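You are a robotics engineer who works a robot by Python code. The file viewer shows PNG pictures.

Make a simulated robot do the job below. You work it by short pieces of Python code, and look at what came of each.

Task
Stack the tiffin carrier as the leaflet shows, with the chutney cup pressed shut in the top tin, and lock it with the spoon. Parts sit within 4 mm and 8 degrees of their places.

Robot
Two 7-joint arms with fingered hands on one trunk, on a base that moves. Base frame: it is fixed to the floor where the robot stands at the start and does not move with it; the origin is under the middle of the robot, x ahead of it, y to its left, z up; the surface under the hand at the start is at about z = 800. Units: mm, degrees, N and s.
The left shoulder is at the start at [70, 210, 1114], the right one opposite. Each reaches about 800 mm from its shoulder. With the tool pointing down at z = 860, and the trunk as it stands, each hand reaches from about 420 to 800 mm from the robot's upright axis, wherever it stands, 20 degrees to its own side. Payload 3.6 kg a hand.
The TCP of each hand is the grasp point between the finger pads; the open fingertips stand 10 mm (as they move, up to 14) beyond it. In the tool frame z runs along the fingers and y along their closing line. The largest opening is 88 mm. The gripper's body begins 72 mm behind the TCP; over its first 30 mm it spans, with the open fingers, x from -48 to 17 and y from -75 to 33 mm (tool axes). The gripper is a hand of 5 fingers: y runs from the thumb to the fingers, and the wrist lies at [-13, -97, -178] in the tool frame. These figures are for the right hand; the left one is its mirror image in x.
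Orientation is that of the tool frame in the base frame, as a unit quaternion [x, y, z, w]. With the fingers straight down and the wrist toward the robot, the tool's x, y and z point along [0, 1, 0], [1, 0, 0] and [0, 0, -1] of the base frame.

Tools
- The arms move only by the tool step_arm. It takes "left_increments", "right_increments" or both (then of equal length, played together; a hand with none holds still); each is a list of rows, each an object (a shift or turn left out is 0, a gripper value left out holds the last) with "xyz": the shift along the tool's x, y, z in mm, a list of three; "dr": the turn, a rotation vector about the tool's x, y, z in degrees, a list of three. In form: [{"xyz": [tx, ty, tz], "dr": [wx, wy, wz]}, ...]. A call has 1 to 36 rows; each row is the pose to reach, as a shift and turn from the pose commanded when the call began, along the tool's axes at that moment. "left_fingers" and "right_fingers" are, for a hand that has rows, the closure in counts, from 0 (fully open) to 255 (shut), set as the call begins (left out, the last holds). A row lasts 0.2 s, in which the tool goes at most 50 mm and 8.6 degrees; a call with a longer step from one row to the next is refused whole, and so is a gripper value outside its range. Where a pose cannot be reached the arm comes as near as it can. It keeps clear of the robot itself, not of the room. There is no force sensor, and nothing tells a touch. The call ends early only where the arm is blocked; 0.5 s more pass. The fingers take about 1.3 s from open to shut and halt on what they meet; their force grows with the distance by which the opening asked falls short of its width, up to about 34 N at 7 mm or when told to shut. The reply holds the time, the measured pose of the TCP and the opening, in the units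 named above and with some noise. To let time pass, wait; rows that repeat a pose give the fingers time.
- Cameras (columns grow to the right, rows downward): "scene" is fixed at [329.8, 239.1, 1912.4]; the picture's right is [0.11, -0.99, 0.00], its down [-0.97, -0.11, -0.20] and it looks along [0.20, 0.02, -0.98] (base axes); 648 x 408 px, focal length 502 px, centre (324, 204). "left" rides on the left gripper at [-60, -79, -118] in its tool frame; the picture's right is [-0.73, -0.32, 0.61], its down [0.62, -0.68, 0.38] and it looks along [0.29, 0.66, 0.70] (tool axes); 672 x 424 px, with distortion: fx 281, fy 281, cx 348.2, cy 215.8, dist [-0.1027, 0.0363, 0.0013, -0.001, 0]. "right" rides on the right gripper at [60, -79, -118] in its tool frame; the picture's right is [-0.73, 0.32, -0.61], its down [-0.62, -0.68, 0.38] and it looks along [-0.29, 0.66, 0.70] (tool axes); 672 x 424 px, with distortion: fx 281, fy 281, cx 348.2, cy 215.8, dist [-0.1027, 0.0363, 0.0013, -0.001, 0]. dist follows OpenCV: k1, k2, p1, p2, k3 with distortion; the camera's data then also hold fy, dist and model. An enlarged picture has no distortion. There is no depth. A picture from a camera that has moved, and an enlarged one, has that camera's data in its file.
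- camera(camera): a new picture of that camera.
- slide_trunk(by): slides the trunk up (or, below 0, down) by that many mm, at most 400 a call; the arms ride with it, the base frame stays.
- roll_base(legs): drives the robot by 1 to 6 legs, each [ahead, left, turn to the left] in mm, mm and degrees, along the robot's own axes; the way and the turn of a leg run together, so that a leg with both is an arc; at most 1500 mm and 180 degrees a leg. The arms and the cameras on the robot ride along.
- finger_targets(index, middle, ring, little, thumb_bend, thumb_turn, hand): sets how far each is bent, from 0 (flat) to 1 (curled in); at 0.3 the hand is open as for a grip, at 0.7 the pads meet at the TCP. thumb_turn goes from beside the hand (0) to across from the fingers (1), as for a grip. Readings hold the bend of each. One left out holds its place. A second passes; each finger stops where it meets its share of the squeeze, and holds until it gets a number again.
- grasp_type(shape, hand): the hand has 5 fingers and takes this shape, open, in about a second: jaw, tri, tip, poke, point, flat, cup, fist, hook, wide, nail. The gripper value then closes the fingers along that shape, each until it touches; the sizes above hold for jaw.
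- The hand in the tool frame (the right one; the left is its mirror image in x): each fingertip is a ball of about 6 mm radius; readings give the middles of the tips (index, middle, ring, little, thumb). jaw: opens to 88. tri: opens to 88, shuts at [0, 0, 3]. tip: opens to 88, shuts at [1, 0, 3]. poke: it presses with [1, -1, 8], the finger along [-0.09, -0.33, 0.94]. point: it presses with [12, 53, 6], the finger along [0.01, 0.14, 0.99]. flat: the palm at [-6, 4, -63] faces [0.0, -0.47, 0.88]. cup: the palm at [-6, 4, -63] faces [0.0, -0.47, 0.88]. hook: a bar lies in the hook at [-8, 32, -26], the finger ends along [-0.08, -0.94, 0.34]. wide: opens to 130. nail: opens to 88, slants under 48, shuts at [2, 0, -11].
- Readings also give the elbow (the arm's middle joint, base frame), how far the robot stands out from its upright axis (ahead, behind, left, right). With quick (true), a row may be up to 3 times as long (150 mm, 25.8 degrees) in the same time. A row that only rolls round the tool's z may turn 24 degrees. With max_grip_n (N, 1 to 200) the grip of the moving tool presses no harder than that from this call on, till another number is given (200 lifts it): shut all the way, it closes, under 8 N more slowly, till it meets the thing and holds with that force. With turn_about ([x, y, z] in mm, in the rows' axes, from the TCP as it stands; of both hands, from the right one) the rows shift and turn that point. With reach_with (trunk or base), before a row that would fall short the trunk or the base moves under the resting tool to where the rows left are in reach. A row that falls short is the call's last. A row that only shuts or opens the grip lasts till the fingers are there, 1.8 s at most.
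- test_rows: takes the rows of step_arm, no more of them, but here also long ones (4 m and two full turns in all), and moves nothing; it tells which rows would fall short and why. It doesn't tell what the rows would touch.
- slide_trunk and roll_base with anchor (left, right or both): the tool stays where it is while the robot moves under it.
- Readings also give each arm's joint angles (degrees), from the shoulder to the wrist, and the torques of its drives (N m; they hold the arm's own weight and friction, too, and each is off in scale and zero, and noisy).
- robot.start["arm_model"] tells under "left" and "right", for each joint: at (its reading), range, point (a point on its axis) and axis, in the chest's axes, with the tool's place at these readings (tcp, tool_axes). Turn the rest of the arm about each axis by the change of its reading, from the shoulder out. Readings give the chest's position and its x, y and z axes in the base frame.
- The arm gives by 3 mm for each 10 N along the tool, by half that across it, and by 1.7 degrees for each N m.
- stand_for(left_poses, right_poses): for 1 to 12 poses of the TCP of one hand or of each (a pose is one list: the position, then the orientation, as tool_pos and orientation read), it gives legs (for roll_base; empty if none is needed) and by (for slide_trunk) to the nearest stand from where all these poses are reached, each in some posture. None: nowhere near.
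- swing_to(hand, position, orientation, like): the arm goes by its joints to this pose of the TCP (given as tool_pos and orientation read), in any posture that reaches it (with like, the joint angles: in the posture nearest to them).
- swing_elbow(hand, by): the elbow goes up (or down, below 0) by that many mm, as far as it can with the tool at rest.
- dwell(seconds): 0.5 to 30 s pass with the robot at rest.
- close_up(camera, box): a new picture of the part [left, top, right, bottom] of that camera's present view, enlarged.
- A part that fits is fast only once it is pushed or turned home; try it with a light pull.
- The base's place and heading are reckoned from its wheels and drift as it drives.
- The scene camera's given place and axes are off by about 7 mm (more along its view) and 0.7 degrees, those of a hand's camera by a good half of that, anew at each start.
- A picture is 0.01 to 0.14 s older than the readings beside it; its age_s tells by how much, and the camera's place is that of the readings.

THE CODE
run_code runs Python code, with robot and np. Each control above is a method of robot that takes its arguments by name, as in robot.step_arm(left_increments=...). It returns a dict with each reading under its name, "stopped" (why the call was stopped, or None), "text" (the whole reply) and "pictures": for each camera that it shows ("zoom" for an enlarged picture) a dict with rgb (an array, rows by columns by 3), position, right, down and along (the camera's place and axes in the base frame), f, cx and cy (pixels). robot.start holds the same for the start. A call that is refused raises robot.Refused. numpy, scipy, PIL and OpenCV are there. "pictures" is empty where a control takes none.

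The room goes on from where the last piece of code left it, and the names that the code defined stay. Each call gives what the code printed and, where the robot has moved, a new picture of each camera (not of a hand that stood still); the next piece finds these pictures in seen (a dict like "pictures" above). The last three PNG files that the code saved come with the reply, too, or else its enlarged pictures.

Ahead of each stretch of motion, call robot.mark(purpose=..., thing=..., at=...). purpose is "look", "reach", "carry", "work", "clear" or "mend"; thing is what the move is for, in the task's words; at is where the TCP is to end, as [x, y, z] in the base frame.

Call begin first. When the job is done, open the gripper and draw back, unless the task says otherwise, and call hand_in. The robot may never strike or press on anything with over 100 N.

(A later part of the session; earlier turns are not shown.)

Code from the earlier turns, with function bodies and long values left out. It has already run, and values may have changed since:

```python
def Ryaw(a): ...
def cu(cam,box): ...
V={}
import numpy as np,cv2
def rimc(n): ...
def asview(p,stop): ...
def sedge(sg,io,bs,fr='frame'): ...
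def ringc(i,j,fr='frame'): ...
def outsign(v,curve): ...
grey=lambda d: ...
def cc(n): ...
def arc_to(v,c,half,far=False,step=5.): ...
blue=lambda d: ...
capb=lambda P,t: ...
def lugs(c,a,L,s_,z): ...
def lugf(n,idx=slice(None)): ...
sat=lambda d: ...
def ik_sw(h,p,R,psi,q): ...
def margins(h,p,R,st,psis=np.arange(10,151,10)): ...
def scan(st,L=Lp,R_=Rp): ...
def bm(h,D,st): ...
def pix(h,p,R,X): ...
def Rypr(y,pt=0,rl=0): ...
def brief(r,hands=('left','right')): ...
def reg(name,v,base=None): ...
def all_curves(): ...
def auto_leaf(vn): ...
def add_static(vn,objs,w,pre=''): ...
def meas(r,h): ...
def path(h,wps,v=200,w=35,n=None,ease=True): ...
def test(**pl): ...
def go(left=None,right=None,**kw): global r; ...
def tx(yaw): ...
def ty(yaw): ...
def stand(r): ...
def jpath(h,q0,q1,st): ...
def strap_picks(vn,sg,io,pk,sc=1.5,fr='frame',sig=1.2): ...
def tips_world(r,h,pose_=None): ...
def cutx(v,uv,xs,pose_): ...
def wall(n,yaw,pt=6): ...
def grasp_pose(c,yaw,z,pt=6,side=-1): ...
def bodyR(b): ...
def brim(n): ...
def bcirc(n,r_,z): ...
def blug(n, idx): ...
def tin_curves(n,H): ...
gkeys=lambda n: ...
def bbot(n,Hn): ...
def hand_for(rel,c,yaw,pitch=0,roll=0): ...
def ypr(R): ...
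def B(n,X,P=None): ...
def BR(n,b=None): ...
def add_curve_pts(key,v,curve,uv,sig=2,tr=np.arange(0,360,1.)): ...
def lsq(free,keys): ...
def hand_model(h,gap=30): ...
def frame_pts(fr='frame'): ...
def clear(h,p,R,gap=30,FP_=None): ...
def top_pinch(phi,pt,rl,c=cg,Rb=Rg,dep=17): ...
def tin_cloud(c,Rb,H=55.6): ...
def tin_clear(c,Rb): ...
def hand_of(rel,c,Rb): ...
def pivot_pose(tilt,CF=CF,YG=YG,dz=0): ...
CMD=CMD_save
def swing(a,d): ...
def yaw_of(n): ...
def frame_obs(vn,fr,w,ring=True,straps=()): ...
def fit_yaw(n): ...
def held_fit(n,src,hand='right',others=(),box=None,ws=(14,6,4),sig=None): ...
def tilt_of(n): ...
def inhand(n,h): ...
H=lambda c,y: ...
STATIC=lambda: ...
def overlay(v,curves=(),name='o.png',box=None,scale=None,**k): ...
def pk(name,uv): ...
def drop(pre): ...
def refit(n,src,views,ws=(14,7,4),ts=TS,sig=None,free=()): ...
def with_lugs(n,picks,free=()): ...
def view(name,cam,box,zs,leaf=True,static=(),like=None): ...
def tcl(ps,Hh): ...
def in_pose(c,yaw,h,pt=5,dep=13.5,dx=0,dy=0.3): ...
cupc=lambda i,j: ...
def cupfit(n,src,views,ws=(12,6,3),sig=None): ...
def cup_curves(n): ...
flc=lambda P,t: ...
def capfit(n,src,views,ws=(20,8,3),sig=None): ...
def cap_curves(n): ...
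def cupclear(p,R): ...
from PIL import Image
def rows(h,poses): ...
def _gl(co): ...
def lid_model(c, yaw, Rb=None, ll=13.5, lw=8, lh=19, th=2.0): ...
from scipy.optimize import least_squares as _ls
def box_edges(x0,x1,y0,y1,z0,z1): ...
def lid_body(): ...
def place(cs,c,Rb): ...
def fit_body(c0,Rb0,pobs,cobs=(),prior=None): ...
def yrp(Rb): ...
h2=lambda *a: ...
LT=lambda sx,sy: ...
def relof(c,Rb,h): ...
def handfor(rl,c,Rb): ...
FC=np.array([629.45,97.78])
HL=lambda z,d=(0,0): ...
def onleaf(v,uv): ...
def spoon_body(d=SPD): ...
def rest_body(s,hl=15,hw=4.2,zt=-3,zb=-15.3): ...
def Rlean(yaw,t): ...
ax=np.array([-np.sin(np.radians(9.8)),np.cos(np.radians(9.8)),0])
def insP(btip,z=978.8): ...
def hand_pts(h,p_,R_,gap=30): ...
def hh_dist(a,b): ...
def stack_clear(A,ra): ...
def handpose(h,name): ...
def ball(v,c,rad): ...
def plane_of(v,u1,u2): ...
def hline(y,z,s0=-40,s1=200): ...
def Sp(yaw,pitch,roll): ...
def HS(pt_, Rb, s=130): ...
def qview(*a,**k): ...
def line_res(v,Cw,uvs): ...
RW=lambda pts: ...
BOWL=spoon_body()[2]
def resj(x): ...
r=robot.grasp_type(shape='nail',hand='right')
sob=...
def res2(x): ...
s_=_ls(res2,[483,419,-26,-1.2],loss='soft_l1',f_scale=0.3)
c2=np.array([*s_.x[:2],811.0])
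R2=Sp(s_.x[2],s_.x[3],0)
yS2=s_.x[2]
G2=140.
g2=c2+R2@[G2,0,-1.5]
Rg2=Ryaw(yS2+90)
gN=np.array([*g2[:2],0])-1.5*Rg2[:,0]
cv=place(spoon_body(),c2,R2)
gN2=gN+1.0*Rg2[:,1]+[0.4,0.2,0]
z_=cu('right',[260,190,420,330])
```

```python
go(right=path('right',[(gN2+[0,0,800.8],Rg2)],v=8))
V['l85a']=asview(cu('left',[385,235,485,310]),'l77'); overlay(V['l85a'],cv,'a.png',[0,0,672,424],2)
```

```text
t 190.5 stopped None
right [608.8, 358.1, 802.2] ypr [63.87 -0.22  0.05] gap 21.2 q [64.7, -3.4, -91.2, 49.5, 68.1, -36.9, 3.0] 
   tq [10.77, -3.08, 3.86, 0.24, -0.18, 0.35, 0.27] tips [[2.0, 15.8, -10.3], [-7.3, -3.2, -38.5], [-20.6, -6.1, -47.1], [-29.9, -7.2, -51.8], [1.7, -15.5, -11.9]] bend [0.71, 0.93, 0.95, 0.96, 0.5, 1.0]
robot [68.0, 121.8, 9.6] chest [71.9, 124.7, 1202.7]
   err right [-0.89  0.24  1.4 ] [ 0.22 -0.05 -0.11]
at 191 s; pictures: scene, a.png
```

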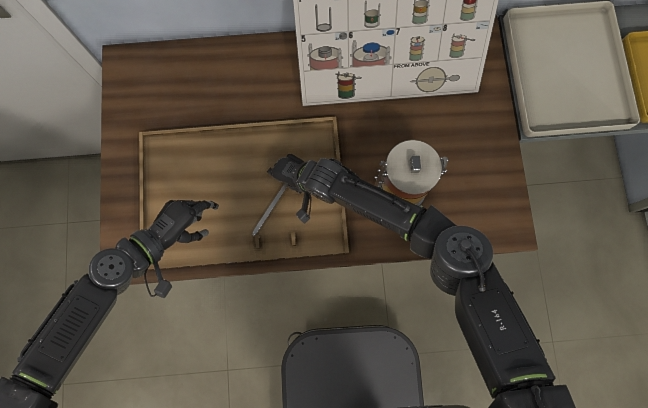

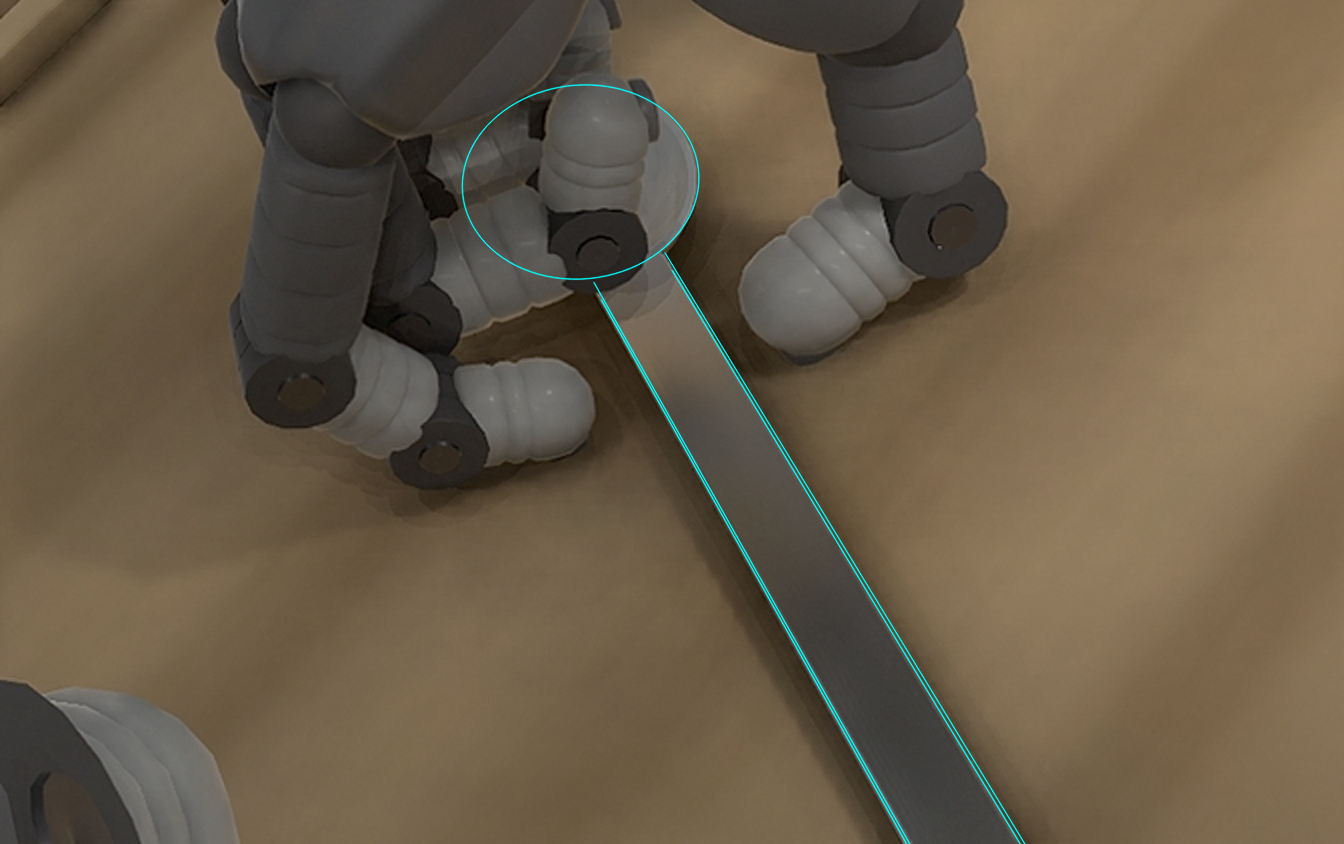

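```python
go(right=[CMD['right']]*5,right_fingers=255,max_grip_n=5)
V['l86a']=asview(cu('left',[385,235,485,310]),'l77'); overlay(V['l86a'],cv,'a.png',[0,0,672,424],2)
z_=cu('right',[260,190,420,330]); Image.fromarray(z_['rgb']).resize((1344,848),Image.LANCZOS).save('b.png')
```

```text
t 192.4 stopped None
right [609.0, 357.9, 801.9] ypr [63.87 -0.22  0.05] gap 6.6 q [64.6, -3.4, -91.2, 49.5, 68.1, -36.8, 3.0] 
   tq [11.29, -3.38, 3.82, 0.77, -0.06, 0.44, 0.19] tips [[3.0, 7.5, -10.8], [-6.5, -3.2, -45.3], [-20.7, -5.8, -51.8], [-29.6, -6.8, -56.2], [2.5, -11.1, -11.6]] bend [0.75, 0.98, 0.99, 1.0, 0.5, 1.0]
robot [68.0, 121.8, 9.6] chest [72.0, 124.7, 1202.6]
   err right [-0.69  0.04  1.1 ] [ 0.22 -0.05 -0.11]
at 192 s; pictures: scene, right, a.png, b.png
```

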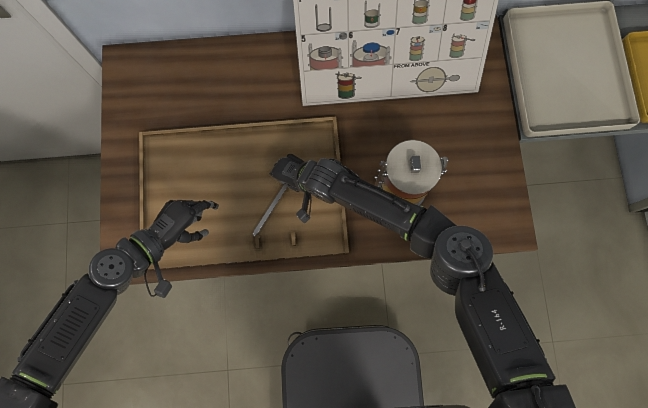

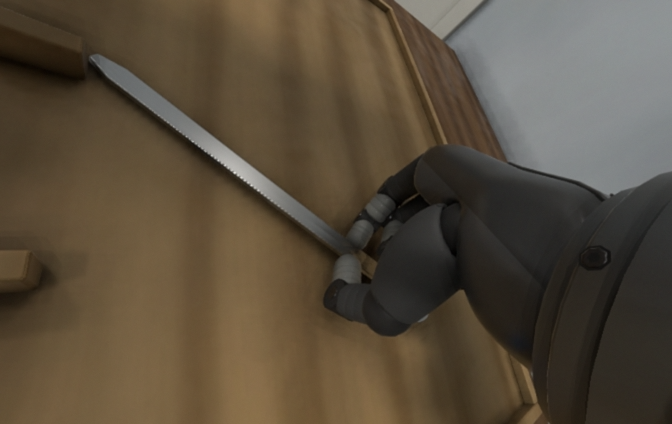

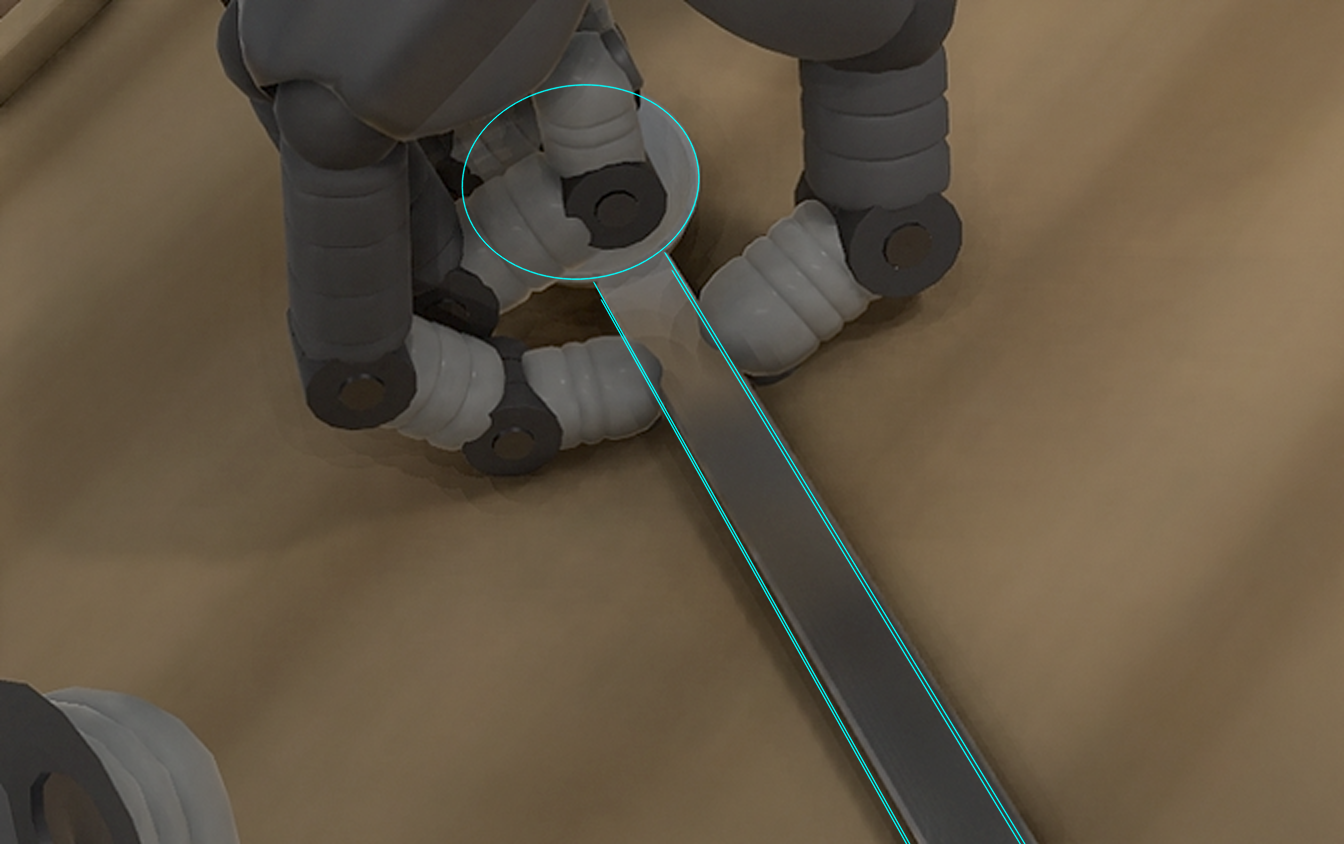

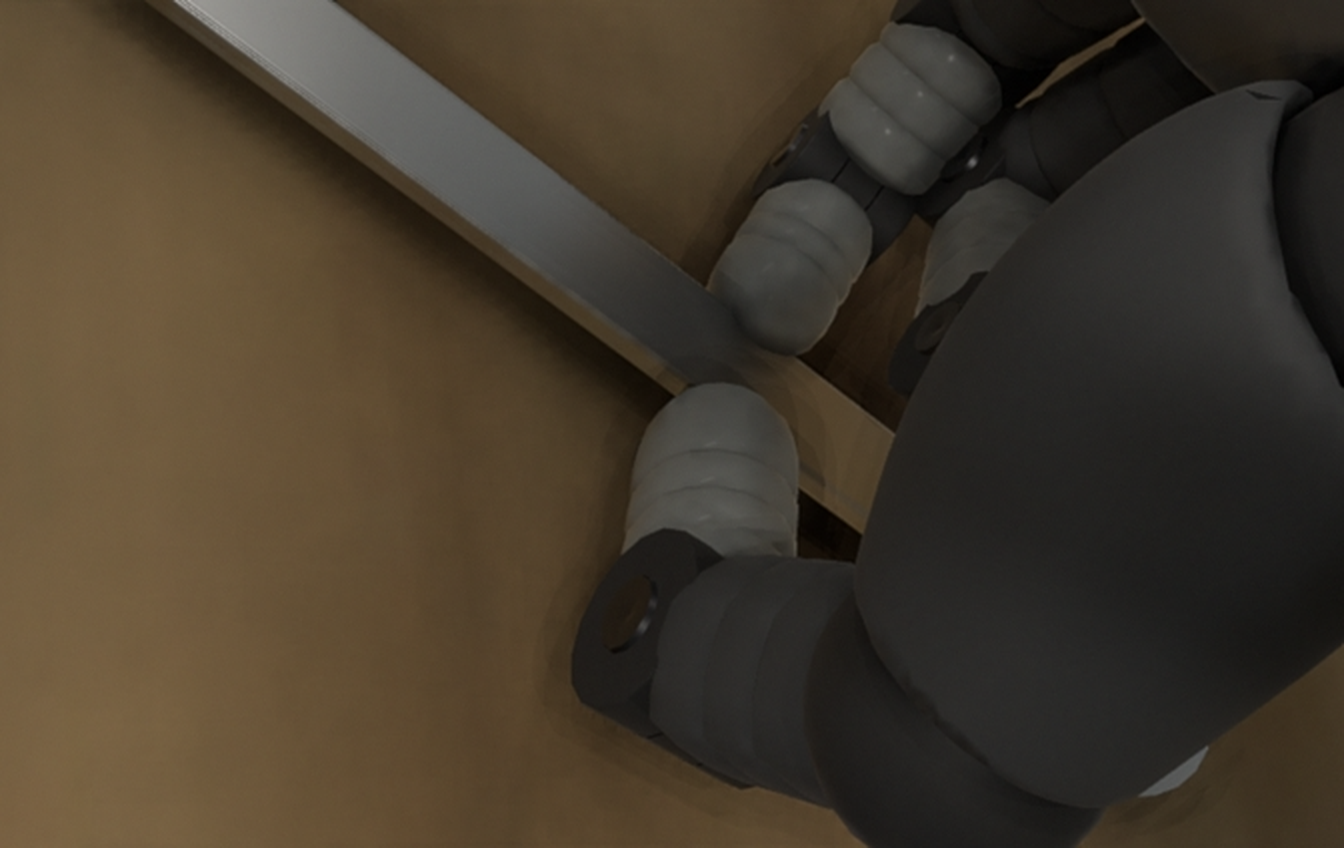

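```python
pc_,Rc_=CMD['right']
robot.mark(purpose='carry',thing='spoon',at=[float(x) for x in np.array([*FC,968.])+ax*(68-140)])
go(right=[(pc_+[0,0,z],Rc_) for z in (5,13,21,24)])
cv=place(spoon_body(),c2+[0,-1,22],R2)
V['l87a']=asview(cu('left',[385,215,485,290]),'l77'); overlay(V['l87a'],cv,'a.png',[0,0,672,424],2)
z_=cu('right',[260,190,420,330]); Image.fromarray(z_['rgb']).resize((1344,848),Image.LANCZOS).save('b.png')
V['l87b']=asview(cu('left',[370,200,530,380]),'l77'); overlay(V['l87b'],cv,'c.png',[0,0,672,424],2)
```

```text
t 193.8 stopped None
right [609.0, 357.3, 825.8] ypr [63.87 -0.25 -0.06] gap 6.3 q [66.8, -1.5, -90.6, 54.6, 66.7, -39.6, 6.5] 
   tq [12.82, -2.54, 4.29, 0.82, -0.24, 0.51, 0.24] tips [[3.1, 7.5, -10.9], [-6.9, -2.6, -47.8], [-21.0, -4.3, -54.5], [-30.3, -4.9, -58.2], [2.5, -11.1, -11.6]] bend [0.75, 0.99, 1.0, 1.0, 0.5, 1.0]
robot [68.0, 121.8, 9.6] chest [72.2, 124.9, 1202.6]
   err right [-0.69 -0.56  1.  ] [ 0.2  -0.16 -0.11]
at 194 s; pictures: scene, right, a.png, b.png, c.png
```

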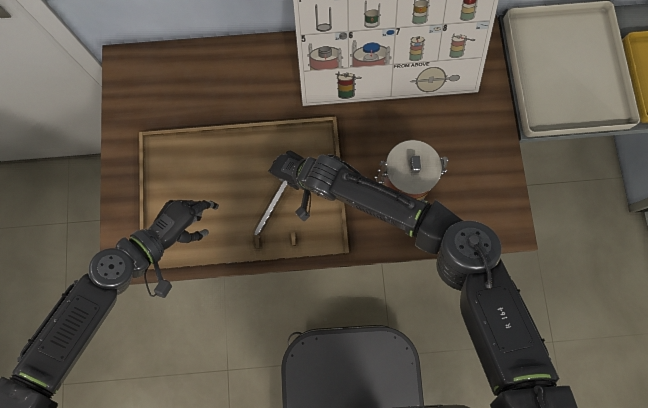

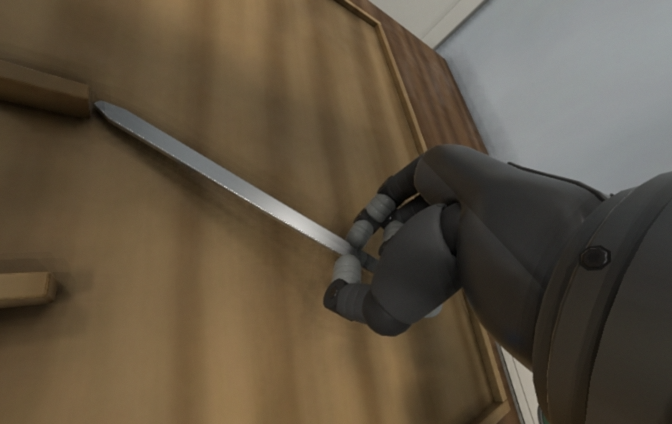

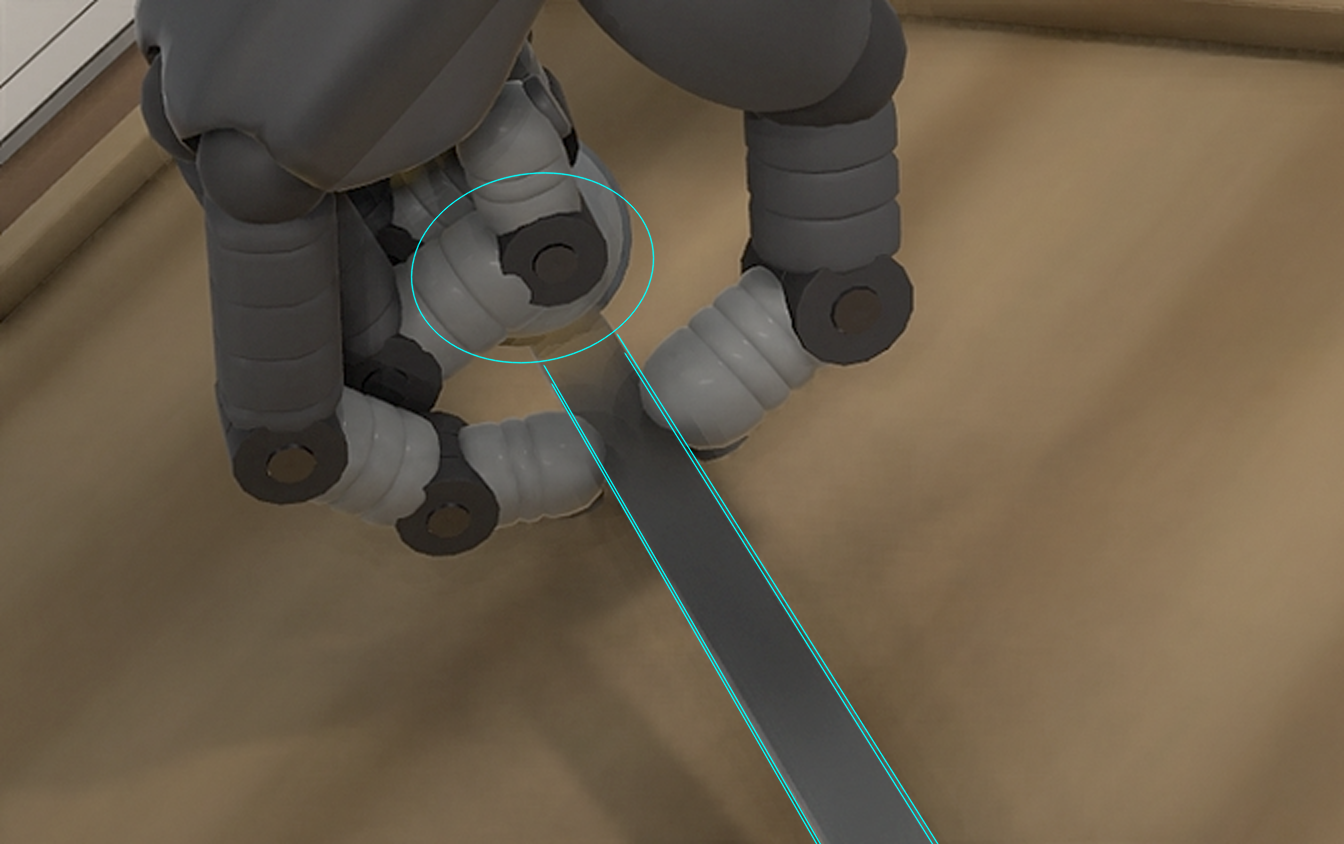

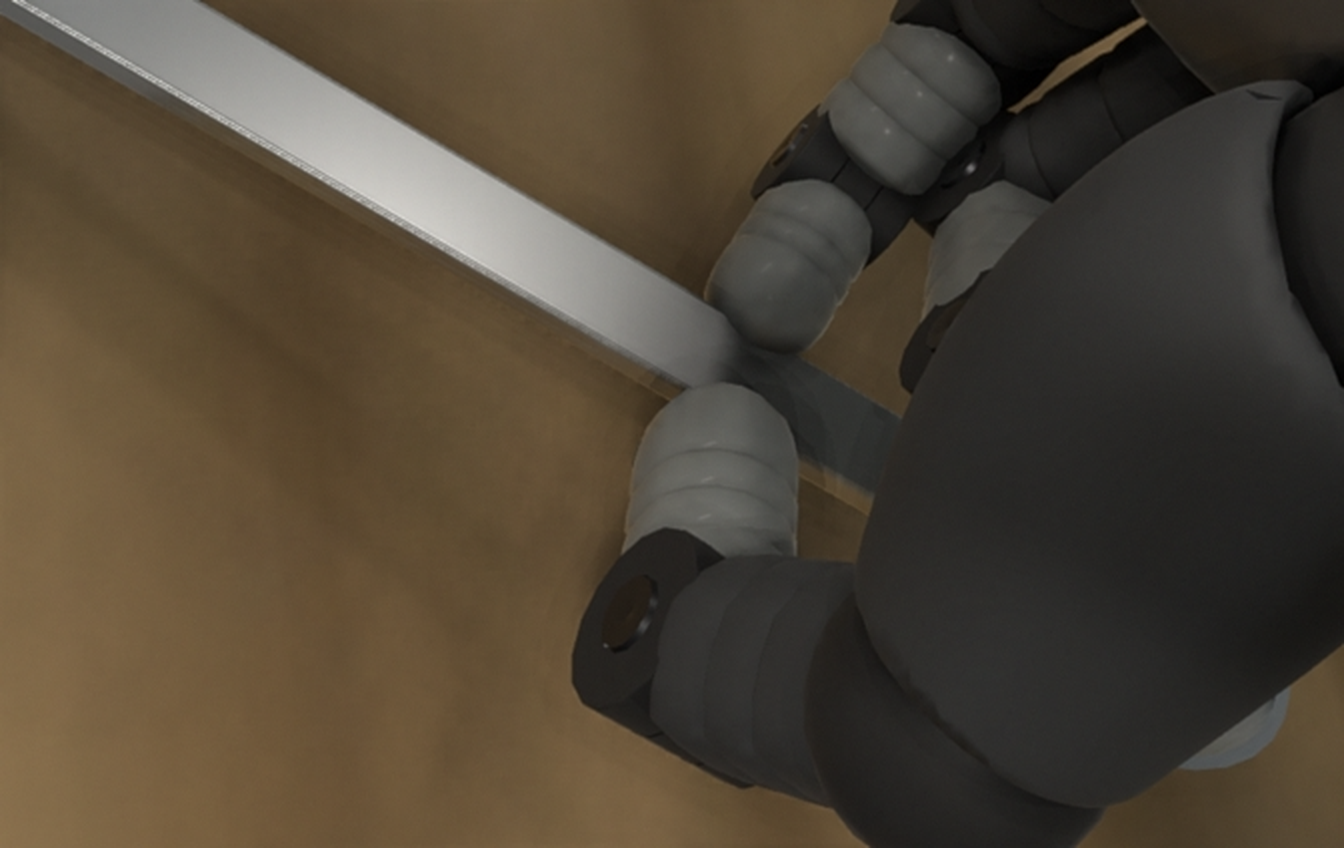

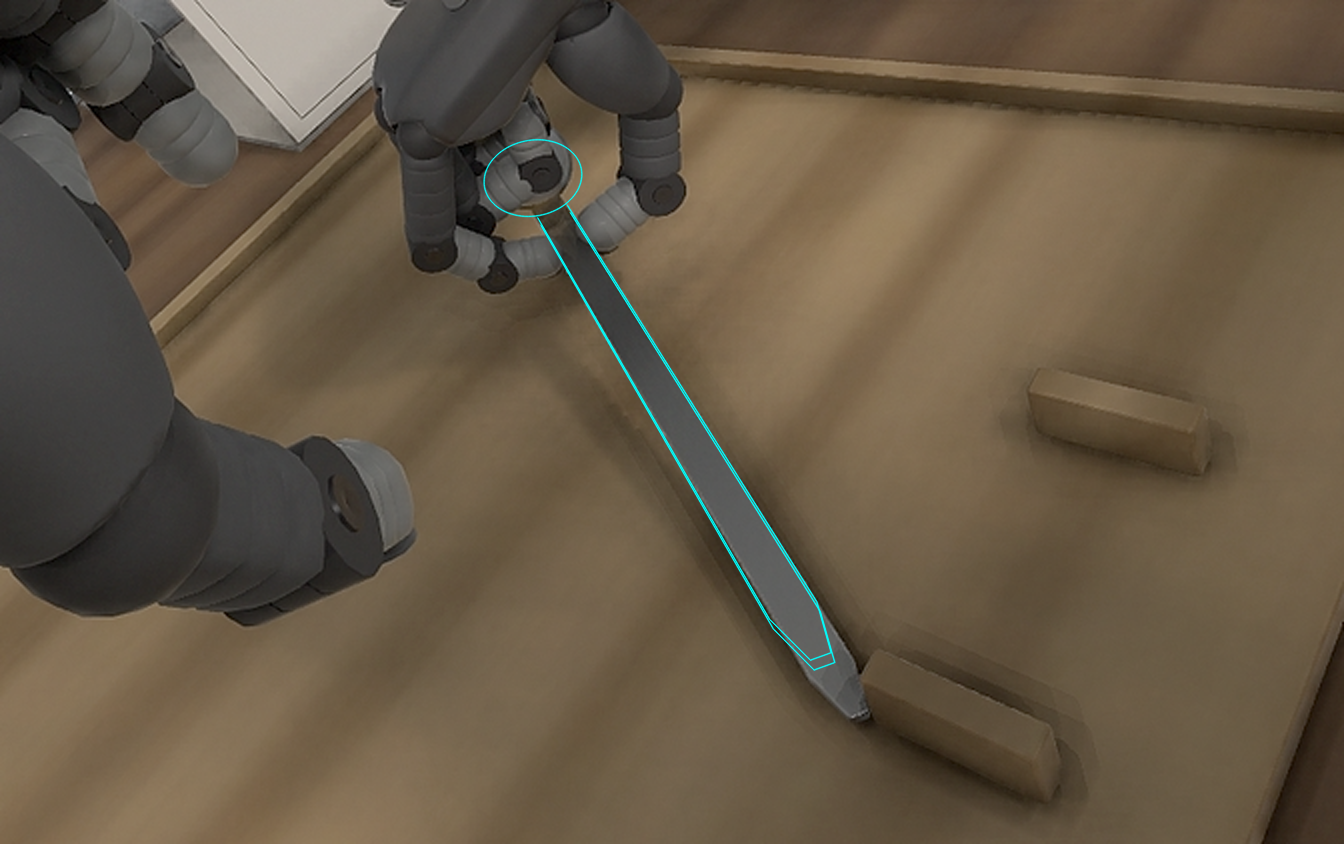

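```python
PINN=np.array([2.8,-1.8,-10.5])
pc_,Rc_=CMD['right']; pin0=pc_+Rc_@PINN; print(pin0)
def HP(pin,yaw,lean): 
    R_=Rlean(yaw,lean); return (np.asarray(pin,float)-R_@PINN,R_)
w1=HP(pin0+[0,0,25],60,3); w2=HP(pin0+[-8,0,58],45,12)
pl_=path('right',[w1,w2],v=35,w=14)
for p_,R_ in pl_: print(p_,ypr(R_),round(stack_clear(*hand_pts('right',p_,R_,10))))
test(right=pl_)
```

```text
[606.38 357.47 835.3 ]
[609.62 357.87 828.36] [63.41 -0.01  0.43] 64
[609.52 357.88 834.18] [62.48 -0.02  1.13] 64
[609.4  357.89 840.65] [61.44 -0.02  1.91] 64
[609.07 357.91 846.84] [60.41 -0.01  2.69] 65
[608.27 357.95 852.43] [58.66 -0.1   3.8 ] 65
[607.05 358.01 857.46] [56.44 -0.21  5.13] 66
[605.69 358.08 862.31] [54.22 -0.28  6.47] 66
[604.33 358.14 867.16] [51.99 -0.29  7.8 ] 67
[602.97 358.21 872.01] [49.77 -0.26  9.14] 68
[601.61 358.28 876.87] [47.55 -0.17 10.47] 69
[600.59 358.33 880.51] [45.89 -0.07 11.47] 70
[600.05 358.35 882.45] [45.  0. 12.] 71
every row is in reach
right fingertips at the last pose, as now bent (base frame): [[605.0, 364.0, 895.0], [610.0, 344.0, 929.0], [619.0, 332.0, 932.0], [625.0, 325.0, 934.0], [592.0, 350.0, 896.0]]
at 194 s; pictures: scene
```

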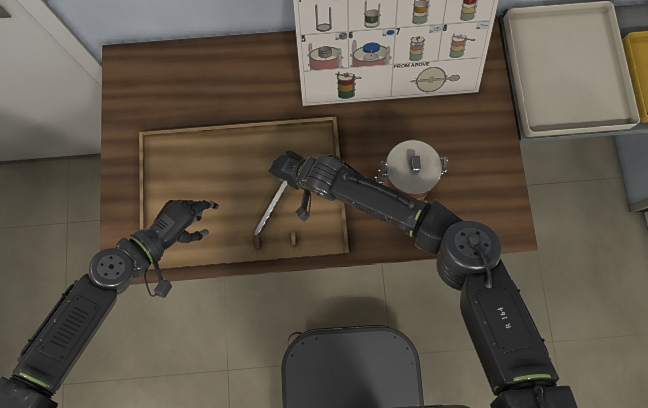

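```python
w2=HP(pin0+[-4,2,52],yS2+90,9)
pl_=path('right',[w2],v=35,w=14)
print(min(round(stack_clear(*hand_pts('right',p_,R_,10))) for p_,R_ in pl_))
go(right=pl_)
V['l88a']=asview(cu('left',[375,170,495,260]),'l77'); Image.fromarray(V['l88a']['rgb']).resize((1344,848),Image.LANCZOS).save('a.png')
z_=cu('right',[260,190,460,340]); Image.fromarray(z_['rgb']).resize((1344,848),Image.LANCZOS).save('b.png')
V['l88b']=asview(cu('left',[350,170,560,380]),'l77'); Image.fromarray(V['l88b']['rgb']).resize((1344,848),Image.LANCZOS).save('c.png')
```

```text
60
t 196.0 stopped None
right [604.0, 360.4, 877.6] ypr [63.91  0.04  8.82] gap 6.3 q [69.2, 0.8, -83.8, 57.3, 77.0, -46.2, 1.9] 
   tq [12.4, -1.45, 4.41, 0.58, -0.03, 0.74, 0.2] tips [[3.1, 7.5, -10.9], [-6.9, -2.6, -47.8], [-21.0, -4.3, -54.5], [-30.3, -4.9, -58.2], [2.5, -11.1, -11.6]] bend [0.75, 0.99, 1.0, 1.0, 0.5, 1.0]
robot [68.0, 121.8, 9.6] chest [72.3, 124.8, 1202.6]
   err right [-0.18 -0.2   1.11] [-0.12 -0.14 -0.07]
at 196 s; pictures: scene, right, a.png, b.png, c.png
```

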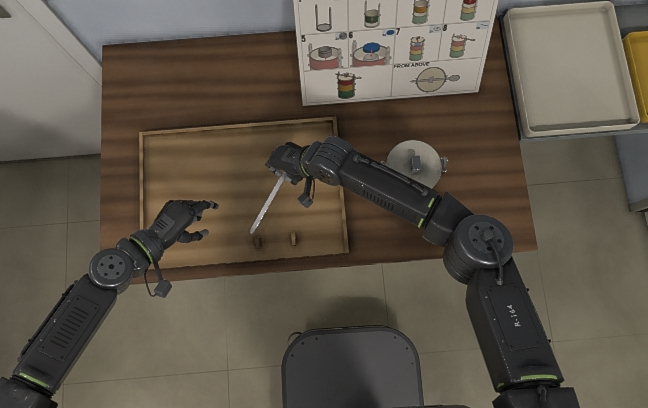

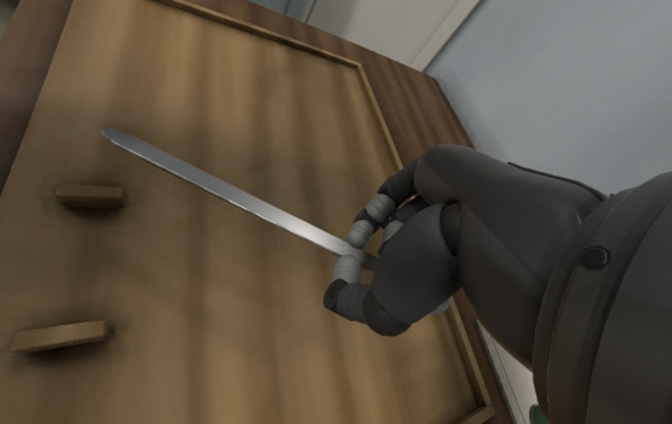

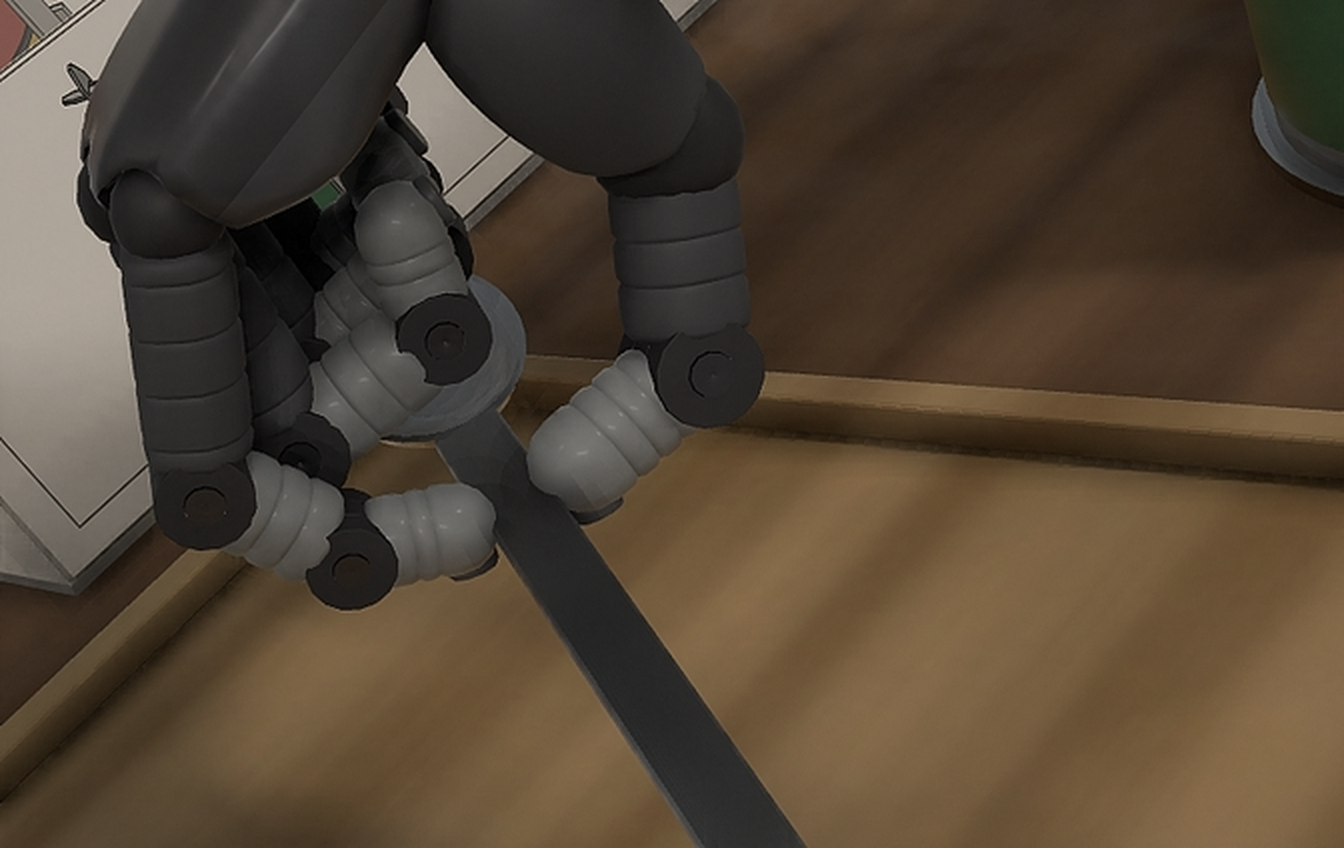

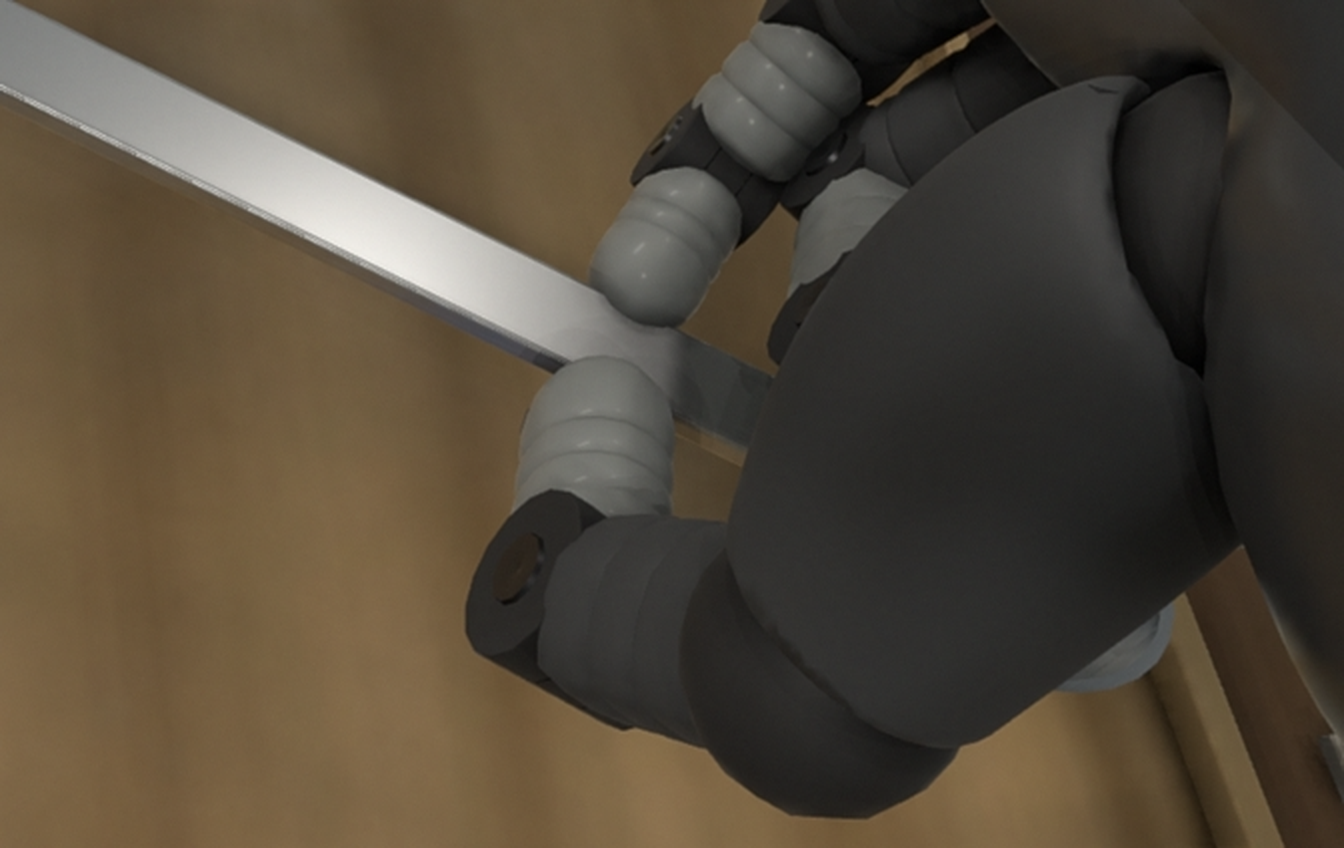

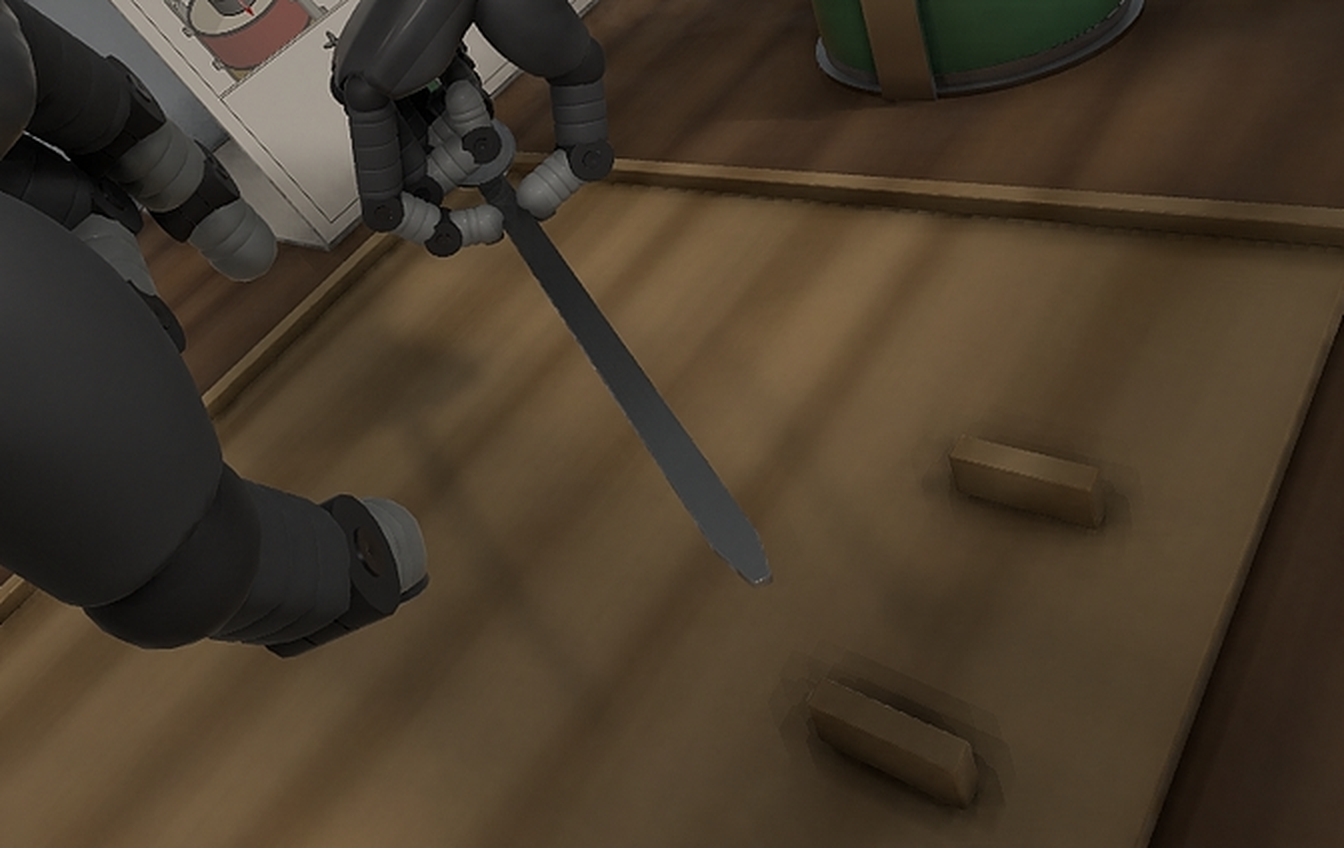

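```python
qview('r88','right',[60,90,480,340],3)
V['r88a']=asview(cu('right',[85,110,215,195]),'r88'); V['r88b']=asview(cu('right',[260,190,460,340]),'r88')
V['s88']=asview(cu('scene',[236,170,332,240]),'s0')
V['l88c']=asview(cu('left',[440,285,520,335]),'l77')
for n_,f_ in (('r88a','a.png'),('s88','b.png'),('l88c','c.png')):
    im=V[n_]['rgb']; Image.fromarray(im).resize((im.shape[1]*2,im.shape[0]*2),Image.LANCZOS).save(f_)
```

```text
leaf r88 few 0
leaf r88 few 0
r88 [0. 0. 0. 0. 0. 0.]
leaf_l0 n150 0.12; leaf_r0 n184 0.08; rim_green_s0 n64 0.40; rim_green_l0 n64 0.24; rim_yellow_s0 n66 0.33; rim_yellow_l
at 196 s; pictures: a.png, b.png, c.png
```

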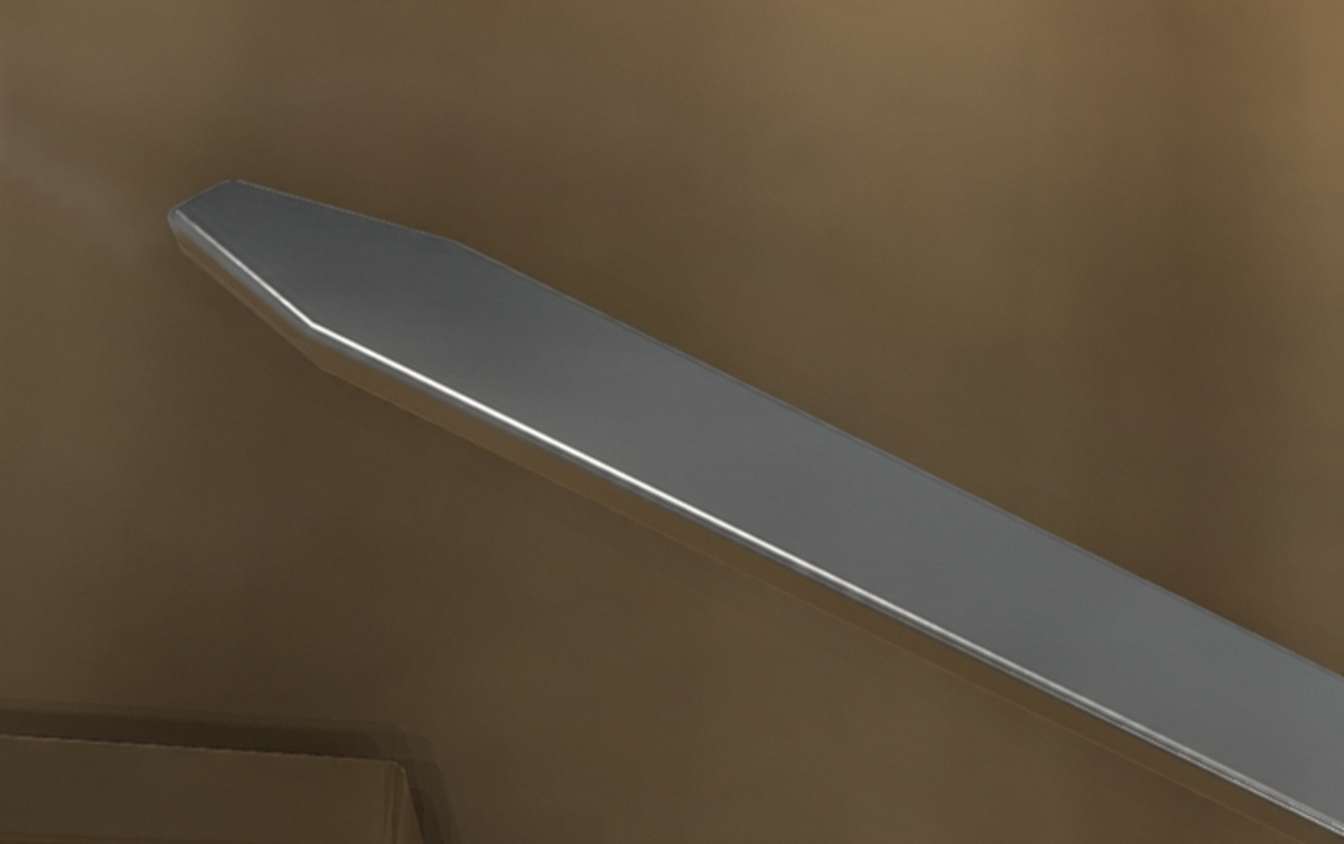

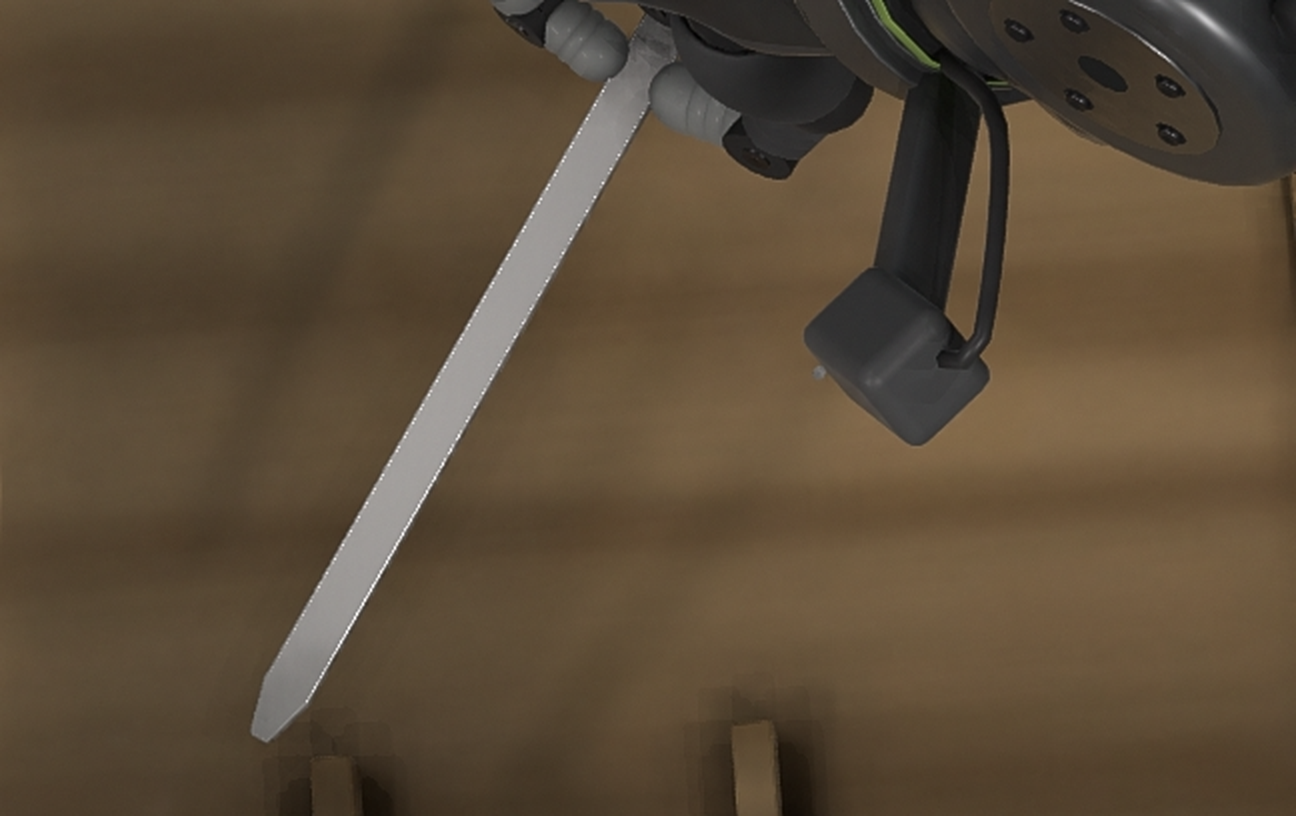

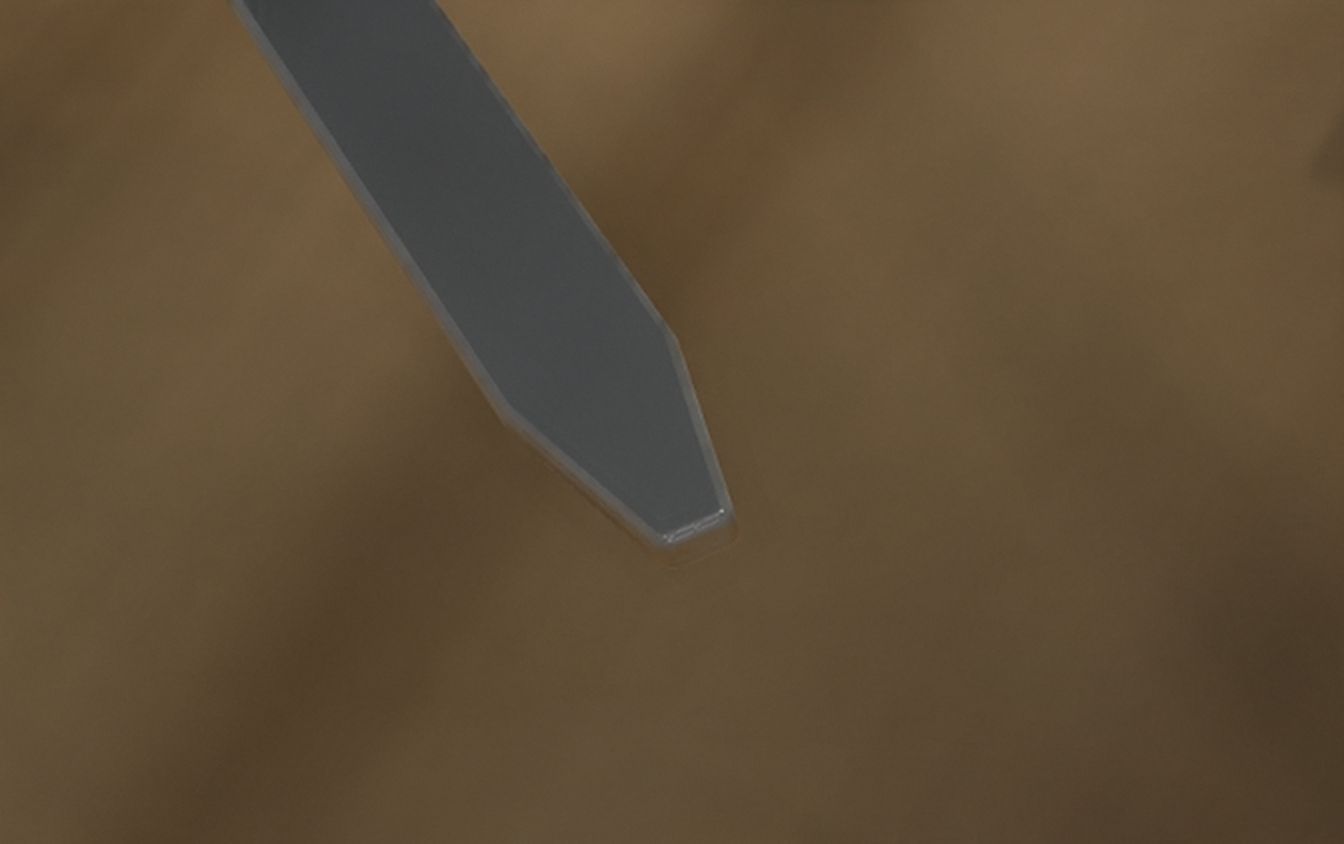

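```python
W_=4.7
pobs=[('r88a',(0,0,0),h2(200,193)),('l88c',(0,0,0),h2(696,530)),('s88',(0,0,-0.7),h2(259,738)),
      ('r88a',(10.8,W_,0),h2(455,241)),('r88a',(10.8,-W_,-3),h2(320,367)),('l88c',(10.8,W_,-0.3),h2(505,414)),('l88c',(10.8,-W_,-0.3),h2(678,338))]
cobs=[('r88a',hline(W_,-0.1,0,80),h2((900,460),(1340,677))),('r88a',hline(-W_,-2.9,0,80),h2((800,600),(1305,843))),
      ('r88b',hline(W_,-0.1,60,170),h2((12,0),(590,288),(770,377))),('r88b',hline(-W_,-2.9,60,170),h2((0,105),(545,370),(740,466))),
      ('s88',hline(W_,-0.3,0,150),h2((265,678),(606,80))),('s88',hline(-W_,-1.5,0,150),h2((310,705),(650,112))),
      ('l88a',hline(W_,-0.5,60,170),h2((497,540),(696,846))),('l88a',hline(-W_,-0.5,60,170),h2((500,412),(580,520),(804,846))),
      ('l88a',BOWL,h2((525,345),(505,295),(510,395),(385,437)))]
c4,R4=fit_body([478,423,865],Sp(-25,-9,0),pobs,cobs)
print(c4,yrp(R4))
pc_,Rc_=CMD['right']
rel4=relof(c4,R4,'right'); print(rel4[0],yrp(np.diag([-1,1,-1.])@rel4[1]), rel4[0]+rel4[1]@[140,0,0], R4.T@(pc_+Rc_@PINN-c4))
cv=place(spoon_body(),c4,R4)
overlay(V['l88a'],cv,'a.png',[0,0,672,424],2); overlay(V['r88b'],cv,'b.png',[0,0,672,424],2)
```

```text
res [-0.61 -0.72  0.31  0.85  0.4   0.18  1.02  0.16  0.52  0.2  -0.2   0.07 -0.51 -0.18  0.17  0.16  0.1  -0.05  0.05  0.29  0.3   0.05  0.04  0.14 -0.3  -0.68
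 -0.12 -0.16 -0.24 -0.37  0.09  0.44 -0.29 -0.33 -0.11 -0.04 -1.16]
[476.81 415.02 866.25] [-23.86  -8.61  -5.23]
[135.03  -6.97  31.76] [  2.24 -17.6   -5.58] [  1.69  -1.74 -10.57] [138.92  -0.04   0.26]
at 196 s; pictures: a.png, b.png
```

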